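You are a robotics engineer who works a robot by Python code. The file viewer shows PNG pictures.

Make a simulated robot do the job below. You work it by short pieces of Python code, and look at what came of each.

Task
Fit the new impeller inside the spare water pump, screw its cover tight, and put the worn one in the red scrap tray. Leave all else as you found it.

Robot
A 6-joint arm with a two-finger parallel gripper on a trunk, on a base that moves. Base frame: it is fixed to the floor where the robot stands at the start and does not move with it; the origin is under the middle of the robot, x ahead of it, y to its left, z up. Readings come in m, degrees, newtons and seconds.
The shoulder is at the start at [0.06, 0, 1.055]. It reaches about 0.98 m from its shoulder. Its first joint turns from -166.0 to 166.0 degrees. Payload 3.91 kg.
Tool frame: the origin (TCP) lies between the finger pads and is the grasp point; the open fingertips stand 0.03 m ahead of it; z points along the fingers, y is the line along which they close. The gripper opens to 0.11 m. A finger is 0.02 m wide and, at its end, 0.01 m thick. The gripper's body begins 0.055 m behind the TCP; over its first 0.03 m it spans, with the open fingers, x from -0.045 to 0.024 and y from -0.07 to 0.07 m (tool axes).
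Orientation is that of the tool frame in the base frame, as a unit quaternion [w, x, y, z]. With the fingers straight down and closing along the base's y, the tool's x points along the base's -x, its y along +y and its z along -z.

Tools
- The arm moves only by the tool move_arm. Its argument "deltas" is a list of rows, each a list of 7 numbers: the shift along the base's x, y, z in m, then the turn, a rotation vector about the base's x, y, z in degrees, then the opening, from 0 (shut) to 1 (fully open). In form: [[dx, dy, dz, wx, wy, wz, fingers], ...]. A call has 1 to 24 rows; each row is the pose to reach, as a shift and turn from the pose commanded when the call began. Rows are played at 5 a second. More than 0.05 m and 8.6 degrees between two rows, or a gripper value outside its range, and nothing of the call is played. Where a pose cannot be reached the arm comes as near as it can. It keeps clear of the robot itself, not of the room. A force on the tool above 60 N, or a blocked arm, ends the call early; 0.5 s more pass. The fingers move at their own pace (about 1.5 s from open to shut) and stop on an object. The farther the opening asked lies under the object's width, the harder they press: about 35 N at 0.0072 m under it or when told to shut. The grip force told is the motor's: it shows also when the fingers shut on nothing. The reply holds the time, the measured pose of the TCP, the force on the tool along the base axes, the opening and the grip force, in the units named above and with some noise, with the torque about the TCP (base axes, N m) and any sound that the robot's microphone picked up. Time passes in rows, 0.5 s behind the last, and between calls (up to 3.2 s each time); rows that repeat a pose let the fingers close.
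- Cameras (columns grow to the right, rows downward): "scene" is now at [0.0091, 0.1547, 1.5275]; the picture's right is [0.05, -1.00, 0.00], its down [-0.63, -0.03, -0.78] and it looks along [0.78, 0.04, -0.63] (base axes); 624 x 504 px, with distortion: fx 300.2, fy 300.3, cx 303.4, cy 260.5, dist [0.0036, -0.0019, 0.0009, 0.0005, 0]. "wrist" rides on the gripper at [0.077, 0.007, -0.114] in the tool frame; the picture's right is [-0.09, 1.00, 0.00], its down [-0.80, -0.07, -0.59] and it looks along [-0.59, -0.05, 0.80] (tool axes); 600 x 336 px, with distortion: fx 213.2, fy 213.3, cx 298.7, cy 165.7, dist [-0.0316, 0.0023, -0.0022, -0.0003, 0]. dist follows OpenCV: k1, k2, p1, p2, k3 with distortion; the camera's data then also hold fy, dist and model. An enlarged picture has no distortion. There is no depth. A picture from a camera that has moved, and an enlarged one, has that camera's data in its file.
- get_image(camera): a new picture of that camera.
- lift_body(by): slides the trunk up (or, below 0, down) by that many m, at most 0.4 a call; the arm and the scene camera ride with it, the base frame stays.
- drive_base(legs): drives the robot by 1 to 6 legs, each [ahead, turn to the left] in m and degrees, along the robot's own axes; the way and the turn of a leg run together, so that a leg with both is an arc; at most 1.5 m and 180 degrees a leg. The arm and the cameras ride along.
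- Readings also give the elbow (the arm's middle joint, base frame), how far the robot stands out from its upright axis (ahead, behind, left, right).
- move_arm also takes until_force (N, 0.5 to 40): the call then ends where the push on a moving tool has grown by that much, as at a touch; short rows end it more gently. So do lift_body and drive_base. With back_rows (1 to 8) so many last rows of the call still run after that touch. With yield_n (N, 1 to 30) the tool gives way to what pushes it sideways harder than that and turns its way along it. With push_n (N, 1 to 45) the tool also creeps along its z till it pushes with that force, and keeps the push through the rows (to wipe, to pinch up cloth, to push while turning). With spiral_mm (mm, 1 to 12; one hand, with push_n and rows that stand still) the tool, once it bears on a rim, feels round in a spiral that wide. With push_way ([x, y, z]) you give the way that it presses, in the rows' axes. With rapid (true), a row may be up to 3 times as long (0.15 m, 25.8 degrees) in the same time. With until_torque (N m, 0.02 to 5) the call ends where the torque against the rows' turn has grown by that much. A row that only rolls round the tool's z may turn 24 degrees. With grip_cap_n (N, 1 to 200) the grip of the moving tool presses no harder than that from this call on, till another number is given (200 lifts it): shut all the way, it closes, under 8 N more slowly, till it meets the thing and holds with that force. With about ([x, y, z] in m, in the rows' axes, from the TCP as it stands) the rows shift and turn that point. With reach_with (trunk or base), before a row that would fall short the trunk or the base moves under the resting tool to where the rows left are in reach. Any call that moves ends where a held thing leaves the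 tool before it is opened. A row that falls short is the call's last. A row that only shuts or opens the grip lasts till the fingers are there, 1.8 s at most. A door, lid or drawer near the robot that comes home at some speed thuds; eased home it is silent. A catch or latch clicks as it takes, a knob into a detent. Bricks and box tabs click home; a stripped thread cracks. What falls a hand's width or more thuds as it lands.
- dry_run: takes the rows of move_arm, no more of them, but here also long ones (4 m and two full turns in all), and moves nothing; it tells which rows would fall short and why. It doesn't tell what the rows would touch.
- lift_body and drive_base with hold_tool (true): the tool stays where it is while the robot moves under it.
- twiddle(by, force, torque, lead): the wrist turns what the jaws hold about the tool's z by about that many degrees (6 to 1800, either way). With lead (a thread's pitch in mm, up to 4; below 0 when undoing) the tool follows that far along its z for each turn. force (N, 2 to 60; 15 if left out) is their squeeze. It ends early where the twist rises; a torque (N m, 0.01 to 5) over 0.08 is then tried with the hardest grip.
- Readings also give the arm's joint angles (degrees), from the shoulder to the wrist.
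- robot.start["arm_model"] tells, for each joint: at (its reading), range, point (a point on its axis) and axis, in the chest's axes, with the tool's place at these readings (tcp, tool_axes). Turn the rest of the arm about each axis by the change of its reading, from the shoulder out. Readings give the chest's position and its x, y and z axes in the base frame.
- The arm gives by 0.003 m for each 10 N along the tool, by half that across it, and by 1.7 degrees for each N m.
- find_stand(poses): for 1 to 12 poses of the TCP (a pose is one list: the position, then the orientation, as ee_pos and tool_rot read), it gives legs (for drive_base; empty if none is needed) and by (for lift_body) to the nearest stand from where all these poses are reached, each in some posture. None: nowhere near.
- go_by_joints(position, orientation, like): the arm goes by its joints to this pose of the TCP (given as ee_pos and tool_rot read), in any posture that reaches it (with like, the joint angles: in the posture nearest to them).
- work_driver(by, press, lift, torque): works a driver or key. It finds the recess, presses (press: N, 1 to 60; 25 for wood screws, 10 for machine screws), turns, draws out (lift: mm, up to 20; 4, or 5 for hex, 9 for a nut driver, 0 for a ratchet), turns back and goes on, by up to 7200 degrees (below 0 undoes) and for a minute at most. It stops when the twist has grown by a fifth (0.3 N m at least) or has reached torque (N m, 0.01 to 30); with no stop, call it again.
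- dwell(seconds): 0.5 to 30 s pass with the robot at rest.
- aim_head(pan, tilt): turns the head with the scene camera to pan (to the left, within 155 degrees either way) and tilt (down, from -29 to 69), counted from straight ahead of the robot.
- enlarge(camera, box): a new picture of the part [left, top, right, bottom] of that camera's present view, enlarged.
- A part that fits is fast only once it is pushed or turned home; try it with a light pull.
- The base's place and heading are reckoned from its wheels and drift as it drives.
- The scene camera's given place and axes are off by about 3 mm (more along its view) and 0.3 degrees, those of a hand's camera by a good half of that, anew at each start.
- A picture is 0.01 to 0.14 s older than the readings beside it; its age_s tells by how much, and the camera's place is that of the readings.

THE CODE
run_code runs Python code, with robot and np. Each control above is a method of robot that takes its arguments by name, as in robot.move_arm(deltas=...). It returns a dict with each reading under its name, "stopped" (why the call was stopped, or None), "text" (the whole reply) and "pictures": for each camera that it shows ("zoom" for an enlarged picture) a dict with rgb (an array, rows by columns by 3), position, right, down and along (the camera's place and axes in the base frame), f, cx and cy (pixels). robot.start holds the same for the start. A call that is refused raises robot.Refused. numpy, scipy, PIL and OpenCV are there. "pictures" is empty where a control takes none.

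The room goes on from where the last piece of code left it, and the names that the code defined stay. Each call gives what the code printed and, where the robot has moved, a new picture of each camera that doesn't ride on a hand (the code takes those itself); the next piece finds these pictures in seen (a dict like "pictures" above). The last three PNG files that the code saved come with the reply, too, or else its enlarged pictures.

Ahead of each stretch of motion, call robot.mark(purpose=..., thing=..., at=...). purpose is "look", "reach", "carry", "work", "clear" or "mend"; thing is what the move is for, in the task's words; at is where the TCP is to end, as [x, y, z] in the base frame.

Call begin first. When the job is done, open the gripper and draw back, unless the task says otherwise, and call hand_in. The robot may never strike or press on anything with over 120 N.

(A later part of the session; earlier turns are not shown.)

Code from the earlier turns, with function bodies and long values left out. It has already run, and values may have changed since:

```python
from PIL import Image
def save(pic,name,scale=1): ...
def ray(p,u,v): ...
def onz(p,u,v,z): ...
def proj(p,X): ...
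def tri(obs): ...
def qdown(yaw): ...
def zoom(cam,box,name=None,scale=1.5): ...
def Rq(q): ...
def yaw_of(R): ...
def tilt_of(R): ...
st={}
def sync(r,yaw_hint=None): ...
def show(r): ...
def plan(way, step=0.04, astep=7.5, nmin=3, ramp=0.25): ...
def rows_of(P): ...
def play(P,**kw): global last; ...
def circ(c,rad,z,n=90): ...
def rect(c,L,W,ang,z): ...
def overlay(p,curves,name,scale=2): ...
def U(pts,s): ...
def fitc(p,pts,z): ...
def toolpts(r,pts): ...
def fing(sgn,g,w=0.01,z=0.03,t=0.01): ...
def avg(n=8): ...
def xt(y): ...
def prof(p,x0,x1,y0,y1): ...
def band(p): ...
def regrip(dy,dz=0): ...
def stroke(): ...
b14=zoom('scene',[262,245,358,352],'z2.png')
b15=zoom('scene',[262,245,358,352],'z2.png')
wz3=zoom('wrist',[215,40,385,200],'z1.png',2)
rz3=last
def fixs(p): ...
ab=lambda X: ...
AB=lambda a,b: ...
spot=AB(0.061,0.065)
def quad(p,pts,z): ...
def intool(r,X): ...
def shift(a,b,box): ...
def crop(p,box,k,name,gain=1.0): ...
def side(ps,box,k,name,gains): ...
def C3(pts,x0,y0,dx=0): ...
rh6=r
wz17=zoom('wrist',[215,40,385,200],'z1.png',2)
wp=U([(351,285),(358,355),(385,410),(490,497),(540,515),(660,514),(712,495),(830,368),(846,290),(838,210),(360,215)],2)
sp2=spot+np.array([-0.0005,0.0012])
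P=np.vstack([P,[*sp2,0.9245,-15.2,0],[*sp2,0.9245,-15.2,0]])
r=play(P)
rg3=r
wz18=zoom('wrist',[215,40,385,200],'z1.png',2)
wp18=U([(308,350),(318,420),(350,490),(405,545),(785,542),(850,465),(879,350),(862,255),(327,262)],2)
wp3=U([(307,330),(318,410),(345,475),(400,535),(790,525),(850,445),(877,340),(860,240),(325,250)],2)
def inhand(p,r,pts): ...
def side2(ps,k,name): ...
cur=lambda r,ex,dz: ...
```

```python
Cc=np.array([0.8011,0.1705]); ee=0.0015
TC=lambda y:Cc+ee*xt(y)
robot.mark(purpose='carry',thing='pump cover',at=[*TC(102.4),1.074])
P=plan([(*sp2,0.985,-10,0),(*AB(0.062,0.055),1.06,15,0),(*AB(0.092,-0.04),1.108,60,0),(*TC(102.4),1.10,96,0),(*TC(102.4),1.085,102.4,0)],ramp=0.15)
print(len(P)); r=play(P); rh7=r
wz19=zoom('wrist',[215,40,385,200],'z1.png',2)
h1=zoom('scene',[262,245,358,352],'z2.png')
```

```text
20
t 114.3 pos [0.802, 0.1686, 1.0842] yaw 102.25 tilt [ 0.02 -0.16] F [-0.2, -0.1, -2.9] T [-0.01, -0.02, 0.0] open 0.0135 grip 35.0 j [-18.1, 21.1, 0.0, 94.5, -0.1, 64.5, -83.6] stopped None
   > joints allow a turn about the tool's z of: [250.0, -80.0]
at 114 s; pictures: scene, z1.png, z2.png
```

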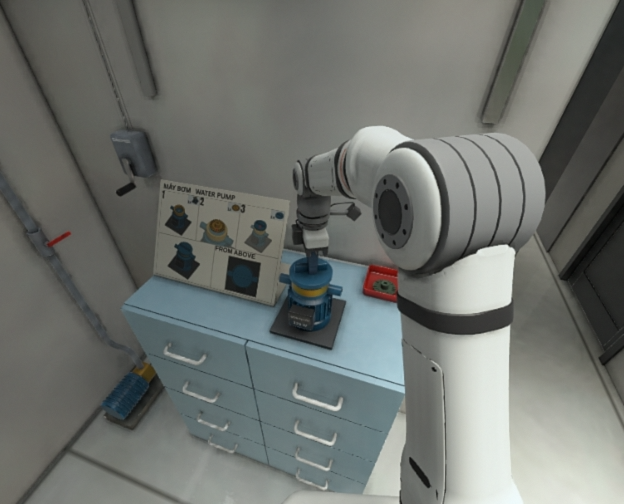

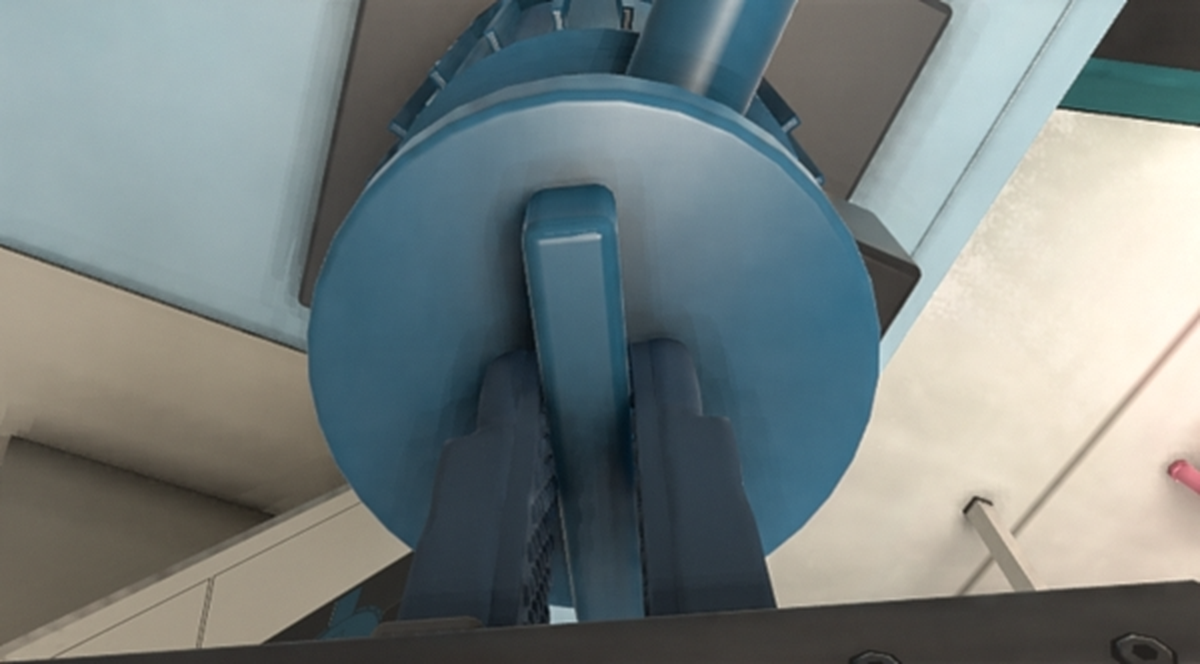

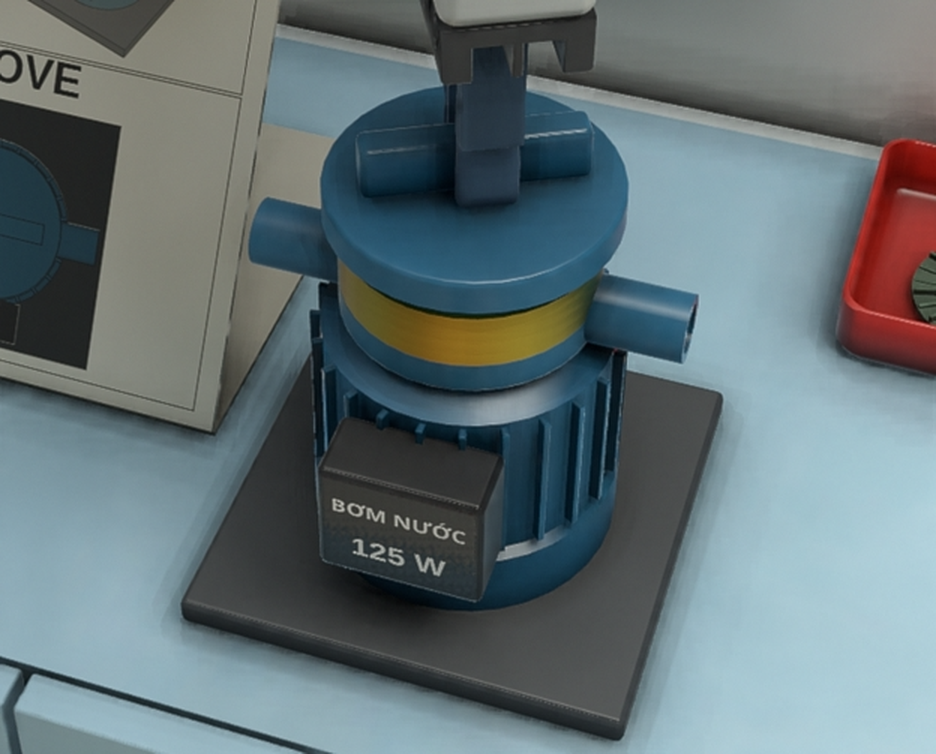

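```python
T0=TC(102.4)+np.array([-0.0002,0.0009])
r=play(np.array([[*T0,z,102.4,0] for z in (1.083,1.0805,1.078,1.076,1.074,1.072,1.070,1.068,1.066)]),until_force=8)
st['p'][:2]=T0; st['yaw']=102.4
h2=zoom('scene',[262,245,358,352],'z2.png'); print(band(h2),band(b15),band(b14))
```

```text
t 116.4 pos [0.8002, 0.1682, 1.0729] yaw 102.18 tilt [ 0.02 -0.16] F [-1.9, -1.1, -1.3] T [-0.01, 0.08, -0.02] open 0.0135 grip 35.1 j [-18.2, 21.6, 0.0, 95.4, -0.1, 63.1, -83.4] stopped stopped in row 8: the force on the tool changed by as much as was asked; the commanded pose now lies on the row's line, as far along as the tool got
   > joints allow a turn about the tool's z of: [250.0, -80.0]
   > stopped in row 8: the force on the tool changed by as much as was asked; the commanded pose now lies on the row's line, as far along as the tool got
(np.float64(223.73), np.float64(243.16)) (np.float64(221.97), np.float64(243.62)) (np.float64(224.68), np.float64(243.56))
at 116 s; pictures: scene, z2.png
```

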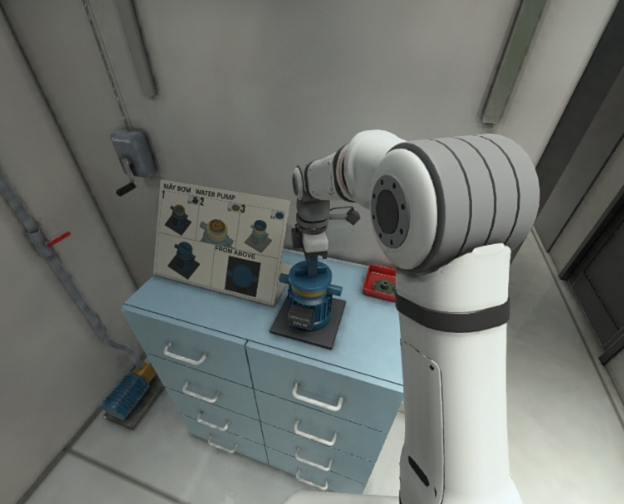

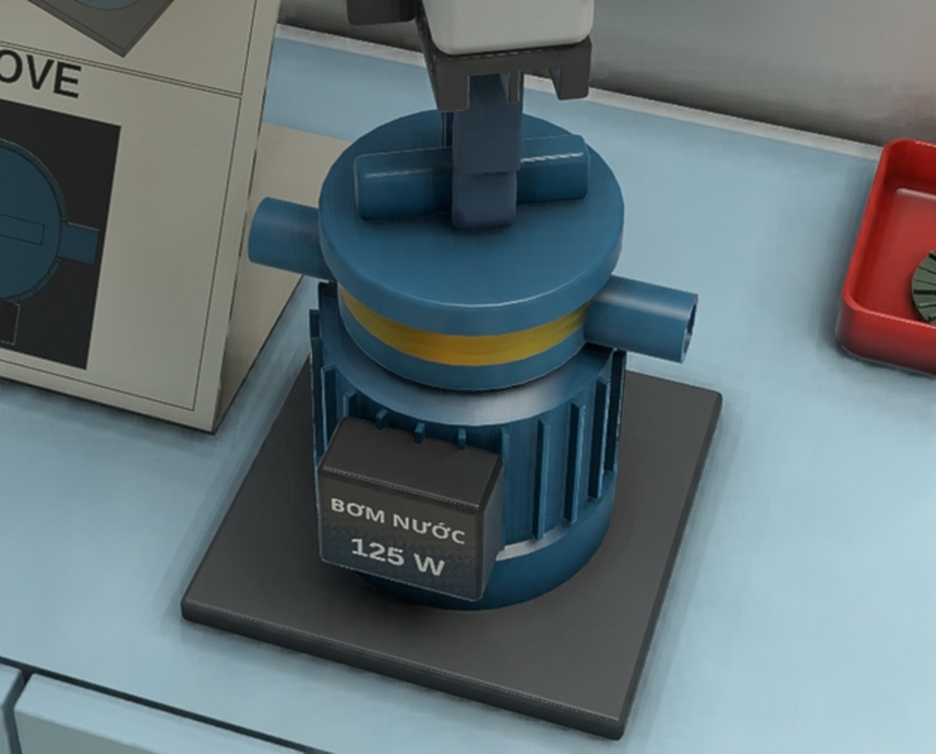

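```python
robot.mark(purpose='work',thing='pump cover',at=[Cc[0],Cc[1],1.068])
z0=st['p'][2]; y0=102.4
ang=np.cumsum([4.5]+[8.5]*23)
off=T0-TC(102.4)
P=np.array([[*(TC(y0-a)+off*max(0,1-a/60)),z0-min(1,a/12)*0.0025-0.002*a/360,y0-a,0] for a in ang])
r=play(P,until_torque=0.6)
h3=zoom('scene',[262,245,358,352],'z2.png'); b=band(h3); print(b,(b[1]-b[0]-10.98)/1.44)
```

```text
t 121.7 pos [0.8022, 0.1742, 1.0722] yaw -97.62 tilt [0.09 0.08] F [0.6, 3.0, 3.5] T [0.05, 0.24, 0.08] open 0.0135 grip 34.8 j [-18.5, 21.8, 0.0, 95.3, 0.1, 62.9, 116.6] stopped None
   > joints allow a turn about the tool's z of: [50.0, -290.0]
(np.float64(225.3), np.float64(243.2)) 4.805555555555539
at 122 s; pictures: scene, z2.png
```

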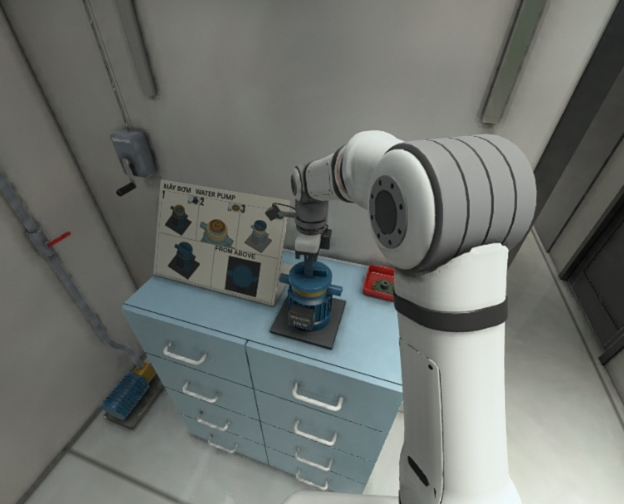

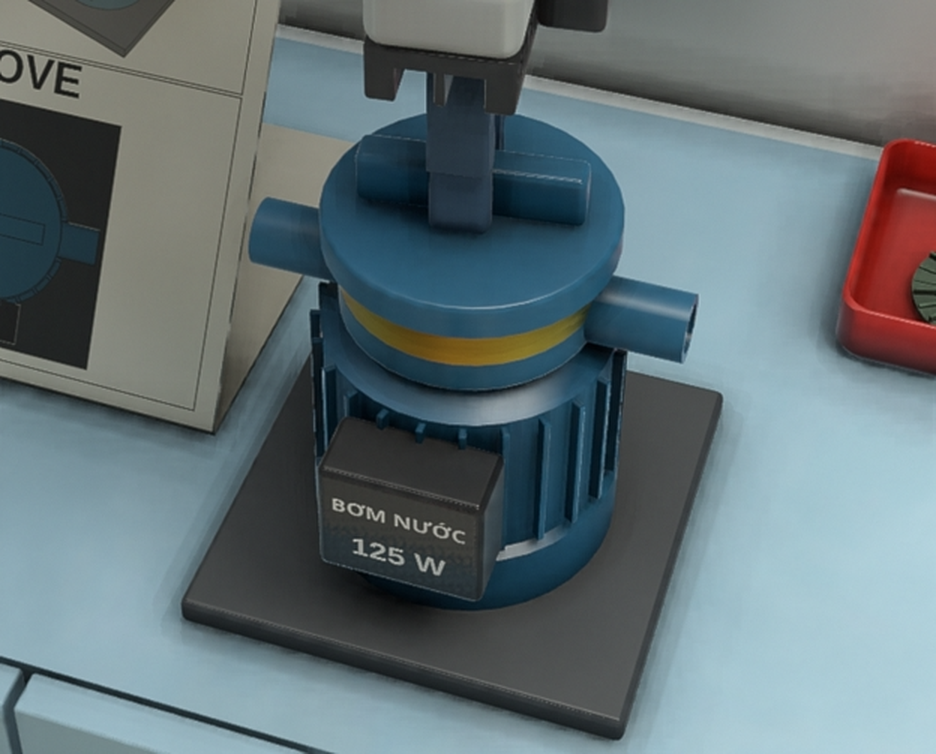

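```python
def regrip_to(dy,target,lift=0.0):
    d=np.array(target)-st['p']; rows=[]
    if lift: rows.append([0,0,lift,0,0,0,0.0])
    rows.append([0,0,lift,0,0,0,0.92]); n_=8
    for i in range(1,n_+1): rows.append([0,0,lift,0,0,dy*i/n_,0.92 if i<n_-1 else 0.45])
    rows+= [[*map(float,d),0,0,dy,0.3],[*map(float,d),0,0,dy,0.0]]
    r=robot.move_arm(deltas=rows); show(r)
    assert r['stopped'] is None
    st['yaw']+=dy; st['g']=0.0; st['p']=np.array(target,float); return r
def roll(total,**kw):
    ang=np.cumsum([8,14]+[17]*8+[14,8]); ang=ang/ang[-1]*total
    return play(np.array([[*st['p'],st['yaw']+a,0] for a in ang]),**kw)
def height():
    h=zoom('scene',[262,245,358,352],'z2.png'); b=band(h); v=(b[1]-b[0]-10.98)/1.44; print('above tight, mm: %.2f'%v); return v
regrip_to(180,[*Cc,1.068+0.0046],lift=0.003)
r=roll(-180,until_torque=0.5); v=height()
if r['stopped'] is None and 3.4<v<4.2:
    regrip_to(180,[*Cc,1.068+0.0036])
    r=roll(-180,until_torque=0.5); v=height()
```

```text
t 126.2 pos [0.8011, 0.1692, 1.0741] yaw 82.46 tilt [-0.15  0.17] F [2.5, -1.7, 0.8] T [-0.06, -0.05, -0.03] open 0.0135 grip 35.2 j [-18.2, 21.6, 0.0, 95.3, 0.2, 63.3, -63.8] stopped None
   > joints allow a turn about the tool's z of: [230.0, -110.0]
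t 129.0 pos [0.8012, 0.1718, 1.0722] yaw -97.70 tilt [ 0.16 -0.01] F [0.1, 2.6, 0.9] T [0.02, 0.08, 0.09] open 0.0135 grip 35.0 j [-18.5, 21.6, 0.0, 95.4, -0.1, 63.0, 116.7] stopped None
   > joints allow a turn about the tool's z of: [50.0, -280.0]
above tight, mm: 3.81
t 133.5 pos [0.8004, 0.1705, 1.0715] yaw 82.46 tilt [-0.08  0.09] F [-1.9, -0.2, -1.0] T [0.15, -0.12, -0.01] open 0.0135 grip 35.0 j [-18.3, 21.6, 0.0, 95.5, 0.0, 62.9, -63.7] stopped None
   > joints allow a turn about the tool's z of: [230.0, -100.0]
t 136.2 pos [0.8022, 0.1721, 1.0715] yaw -97.54 tilt [ 0.08 -0.09] F [-1.1, 1.7, 0.2] T [-0.17, 0.18, 0.08] open 0.0135 grip 34.7 j [-18.4, 21.7, 0.0, 95.5, 0.1, 62.7, 116.5] stopped None
   > joints allow a turn about the tool's z of: [50.0, -280.0]
above tight, mm: 2.85
at 136 s; pictures: scene, z2.png
```

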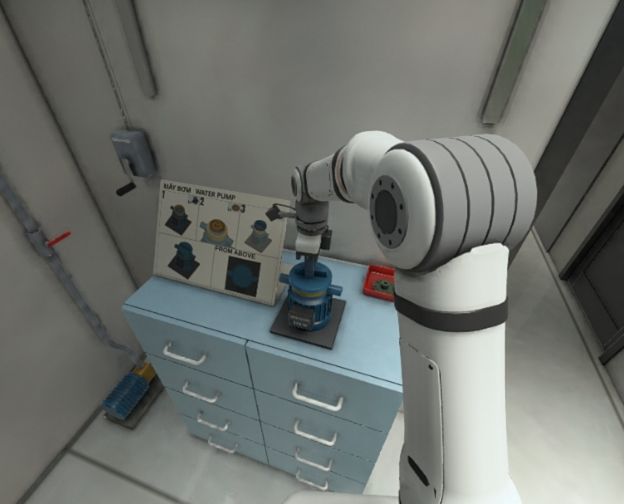

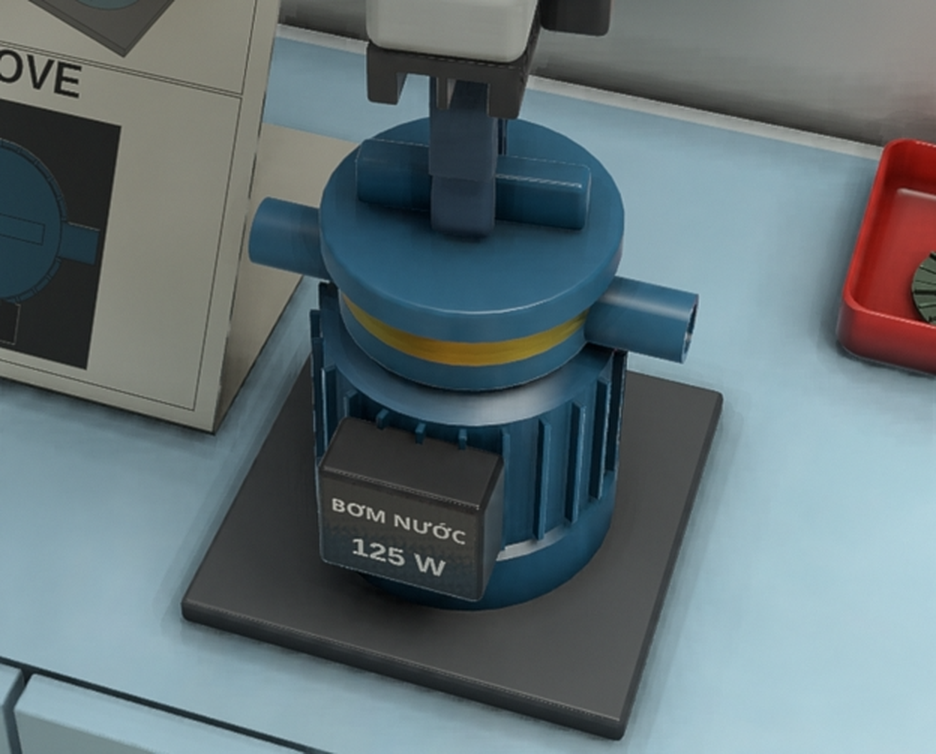

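```python
regrip_to(180,[*Cc,1.068+0.0026])
r=roll(-180,until_torque=0.5); v=height()
if r['stopped'] is None and 1.5<v<2.2:
    regrip_to(180,[*Cc,1.068+0.0016])
    r=roll(-180,until_torque=0.5); v=height()
```

```text
t 140.5 pos [0.8013, 0.1711, 1.0717] yaw 82.62 tilt [-0.01 -0.16] F [-1.8, 1.6, 1.1] T [0.1, 0.11, 0.04] open 0.0136 grip 34.8 j [-18.3, 21.8, 0.0, 95.4, -0.1, 62.9, -63.8] stopped None
   > joints allow a turn about the tool's z of: [230.0, -100.0]
t 143.3 pos [0.8012, 0.1709, 1.0714] yaw -97.54 tilt [0.01 0.16] F [-0.7, 1.9, 0.8] T [0.17, -0.08, 0.06] open 0.0135 grip 35.2 j [-18.3, 21.7, 0.0, 95.7, 0.2, 62.6, 116.3] stopped None
   > joints allow a turn about the tool's z of: [50.0, -280.0]
above tight, mm: 1.85
t 148.0 pos [0.8016, 0.1712, 1.0716] yaw 82.46 tilt [0. 0.] F [-0.4, -0.3, -0.5] T [-0.1, 0.17, -0.05] open 0.0136 grip 34.8 j [-18.3, 21.8, 0.0, 95.5, 0.1, 62.7, -63.6] stopped None
   > joints allow a turn about the tool's z of: [230.0, -110.0]
t 150.8 pos [0.8009, 0.1715, 1.0685] yaw -97.62 tilt [0. 0.] F [-1.7, 2.8, 0.8] T [-0.03, 0.02, 0.04] open 0.0135 grip 35.2 j [-18.4, 21.8, 0.0, 95.7, 0.0, 62.5, 116.5] stopped None
   > joints allow a turn about the tool's z of: [50.0, -280.0]
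above tight, mm: 0.85
at 151 s; pictures: scene, z2.png
```

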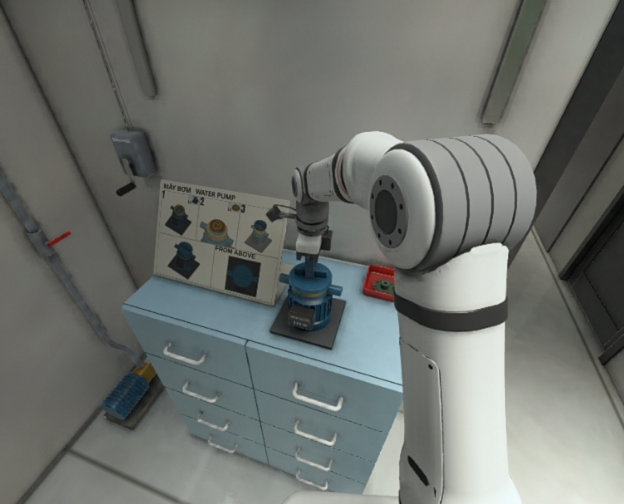

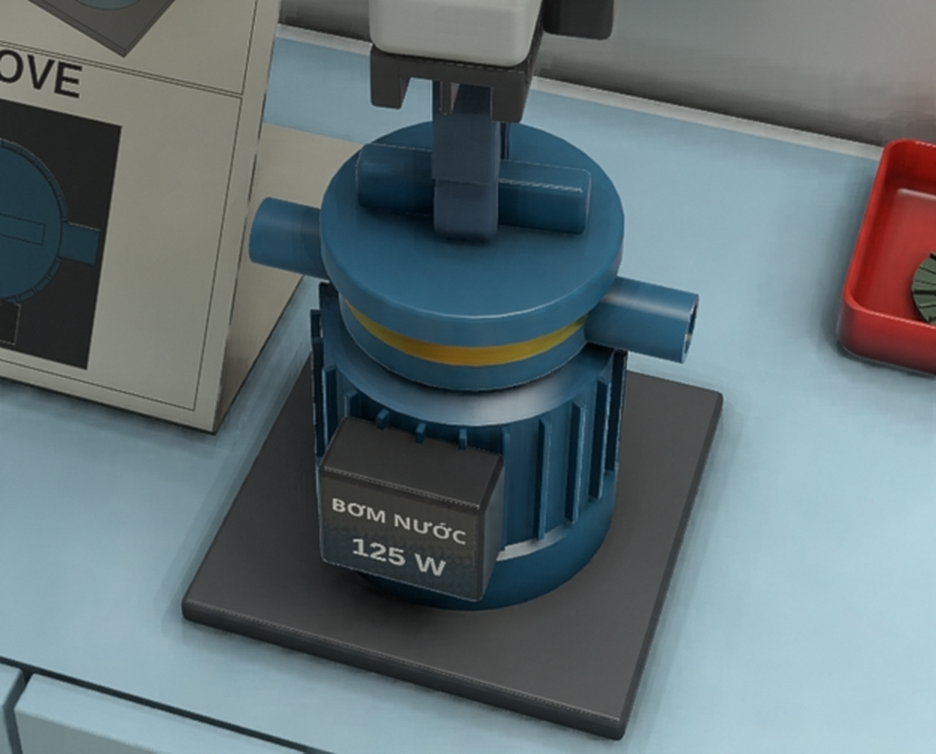

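```python
regrip_to(180,[*Cc,1.068+0.0004])
y0=st['yaw']; p=st['p'].copy()
ang=np.cumsum([8,14,17,17,17,17,14,11,8,7]+[5]*14); print(ang)
r=play(np.array([[*p,y0-a,0] for a in ang]),until_torque=0.7)
st['p']=p.copy(); st['yaw']=yaw_of(Rq(r['tool_rot'])); v=height()
```

```text
t 154.8 pos [0.8003, 0.1699, 1.0694] yaw 82.21 tilt [-0.09 -0.08] F [2.6, -1.0, -0.8] T [-0.02, -0.08, 0.02] open 0.0135 grip 35.2 j [-18.3, 21.8, 0.0, 95.9, -0.1, 62.4, -63.4] stopped None
   > joints allow a turn about the tool's z of: [230.0, -110.0]
[  8  22  39  56  73  90 104 115 123 130 135 140 145 150 155 160 165 170
 175 180 185 190 195 200]
t 159.9 pos [0.8011, 0.1716, 1.0669] yaw -78.80 tilt [-0.03  0.32] F [-1.2, 2.3, -0.7] T [0.24, 0.04, 0.42] open 0.0135 grip 34.4 j [-18.3, 21.9, 0.0, 95.9, 0.3, 62.1, 97.5] stopped stopped in row 18: the torque grew by the amount asked; the commanded pose is now the measured one
   > joints allow a turn about the tool's z of: [70.0, -270.0]
   > stopped in row 18: the torque grew by the amount asked; the commanded pose is now the measured one
above tight, mm: 0.01
at 160 s; pictures: scene, z2.png
```

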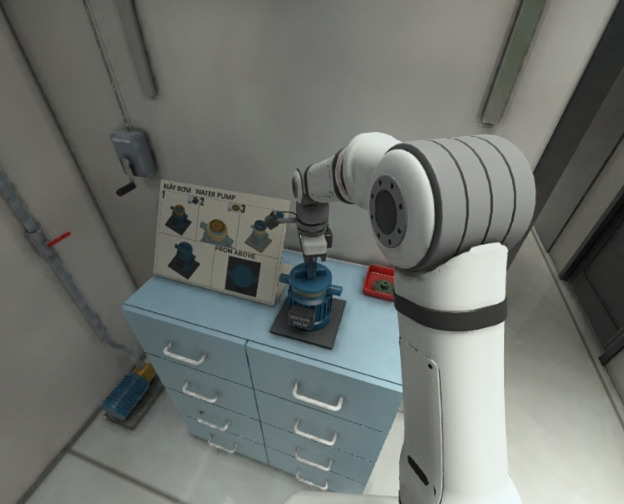

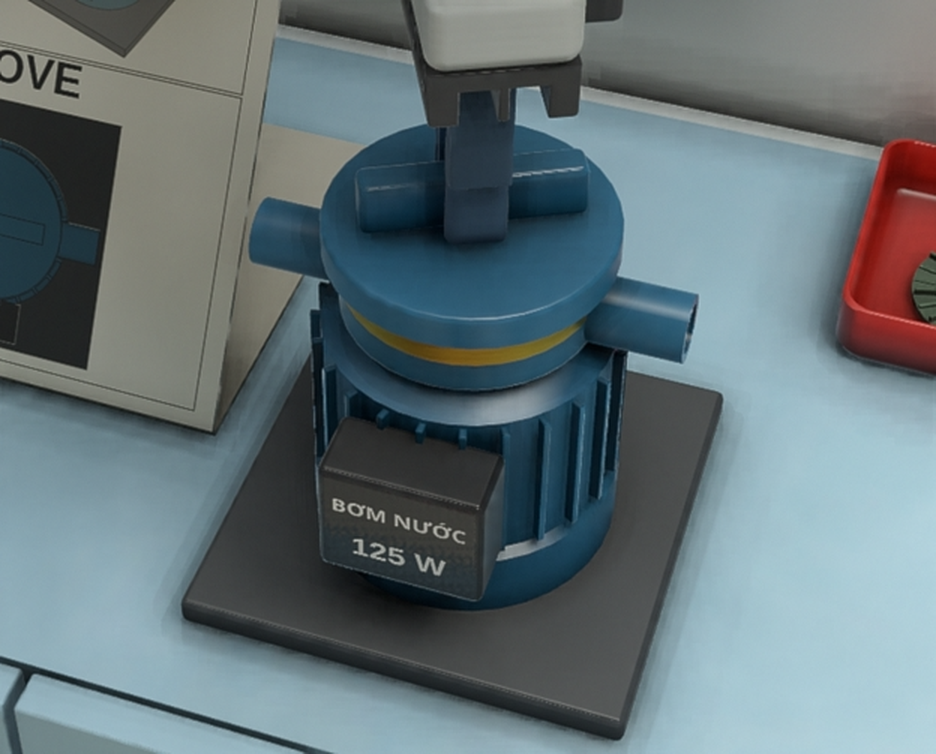

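```python
hA=zoom('scene',[285,255,340,300])
p=st['p'].copy(); y0=st['yaw']
r=play(np.array([[*p,y0-a,0] for a in (1,2,3,4,5,6,7,8,9,10)]),until_torque=0.6)
hB=zoom('scene',[285,255,340,300])
side([hA,hB],(0,0,624,503),1,'z1.png',[0.8,0.8]); v=height()
```

```text
t 163.2 pos [0.8011, 0.1716, 1.0669] yaw -84.89 tilt [0.07 0.25] F [-0.4, -0.6, 0.6] T [-0.01, 0.01, 0.6] open 0.0157 grip 34.7 j [-18.3, 21.9, 0.0, 95.8, 0.3, 62.2, 103.7] stopped stopped in row 10: the torque grew by the amount asked; the commanded pose is now the measured one
   > joints allow a turn about the tool's z of: [60.0, -270.0]
   > stopped in row 10: the torque grew by the amount asked; the commanded pose is now the measured one
above tight, mm: 0.01
at 163 s; pictures: scene, z1.png, z2.png
```

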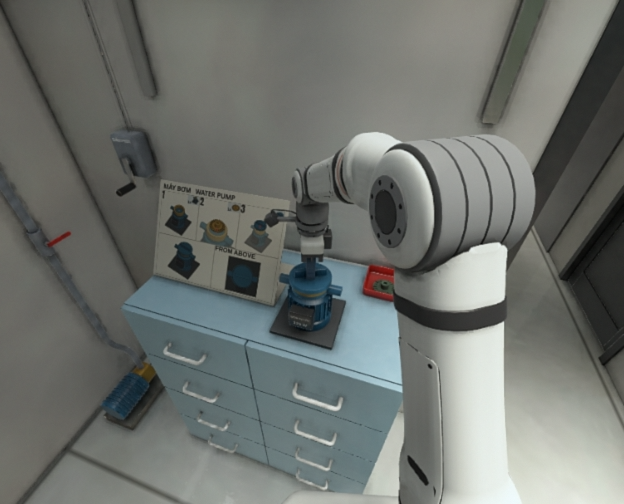

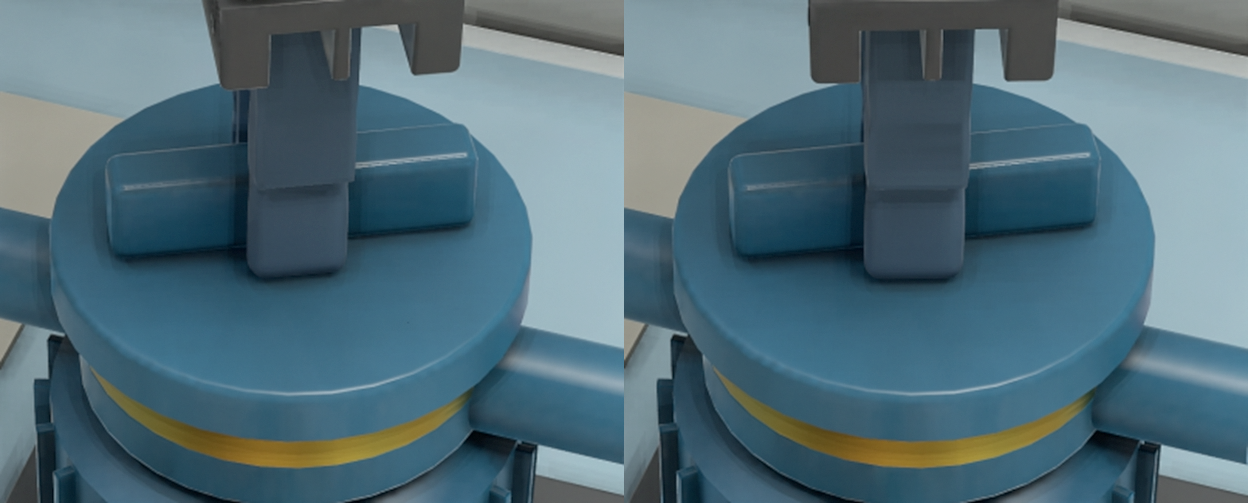

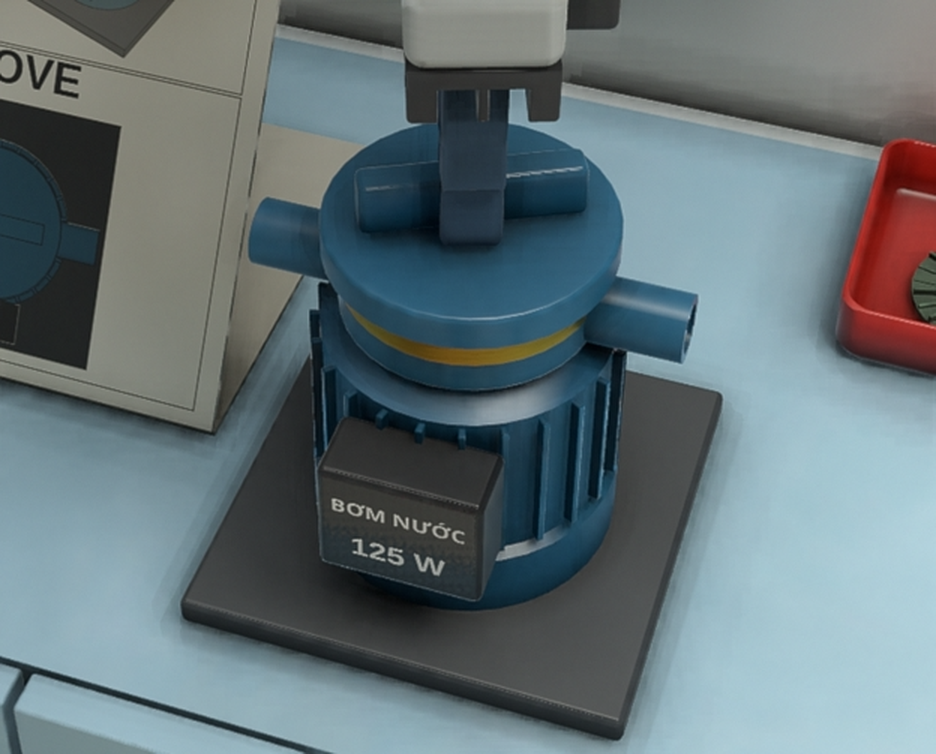

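```python
st['p']=np.array([Cc[0],Cc[1],1.0675]); y=st['yaw']
robot.mark(purpose='clear',thing='pump cover',at=[0.63,-0.12,1.16])
r=play(np.array([[*st['p'],y,0.05]]))
P=plan([(*Cc,1.115,y,0.07),(0.75,0.09,1.16,y+15,0.10),(0.63,-0.12,1.16,y+45,0.11)],step=0.04)
r=play(P)
fin=zoom('scene',[140,170,430,400],'z1.png')
fin2=zoom('scene',[270,250,420,360],'z2.png')
```

```text
t 163.9 pos [0.8013, 0.1717, 1.0666] yaw -86.03 tilt [0.07 0.25] F [0.5, 0.2, -1.4] T [0.01, 0.0, 0.04] open 0.0497 grip 0.1 j [-18.3, 22.0, 0.0, 95.8, 0.3, 62.2, 104.7] stopped None
   > mean force: [-0.21, -0.27, 0.2]
   > joints allow a turn about the tool's z of: [60.0, -270.0]
t 167.1 pos [0.6285, -0.1179, 1.1608] yaw -40.86 tilt [-0.36  0.01] F [0.9, -0.1, -0.2] T [0.0, 0.0, 0.01] open 0.1073 grip 0.0 j [20.2, -6.9, 0.0, 116.8, -0.1, 70.4, 21.3] stopped None
   > joints allow a turn about the tool's z of: [150.0, -190.0]
at 167 s; pictures: scene, z1.png, z2.png
```

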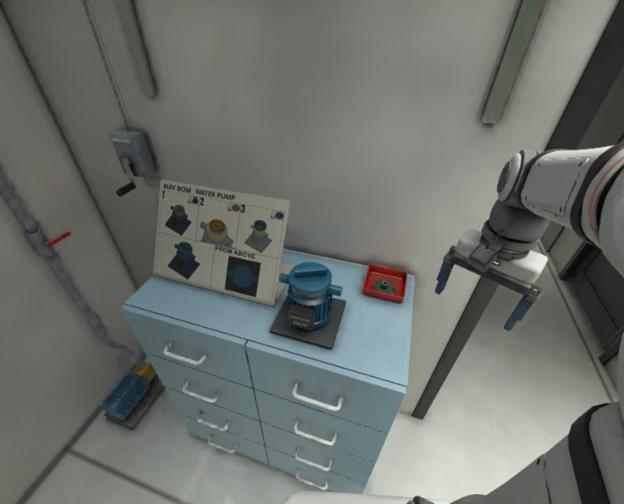

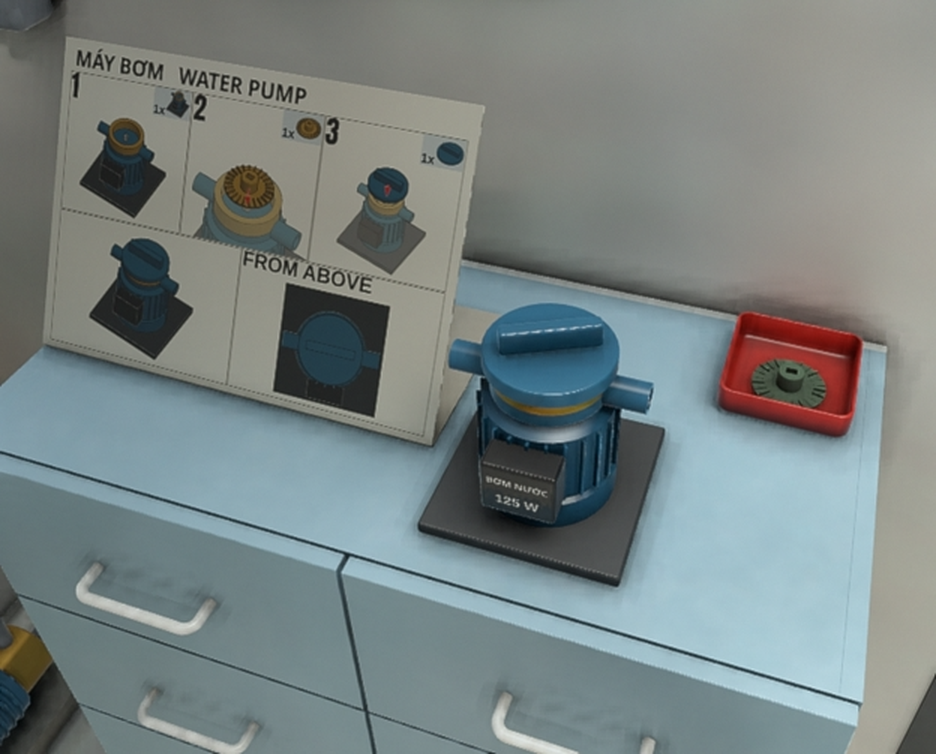

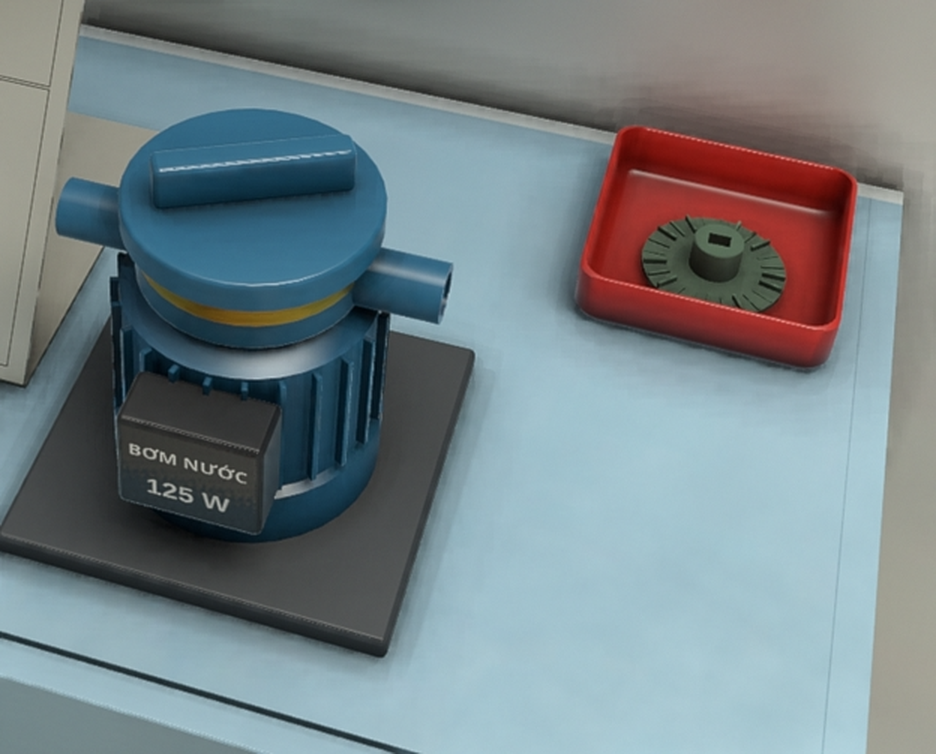

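Request:
hand_in()

```text
Handed in.
```

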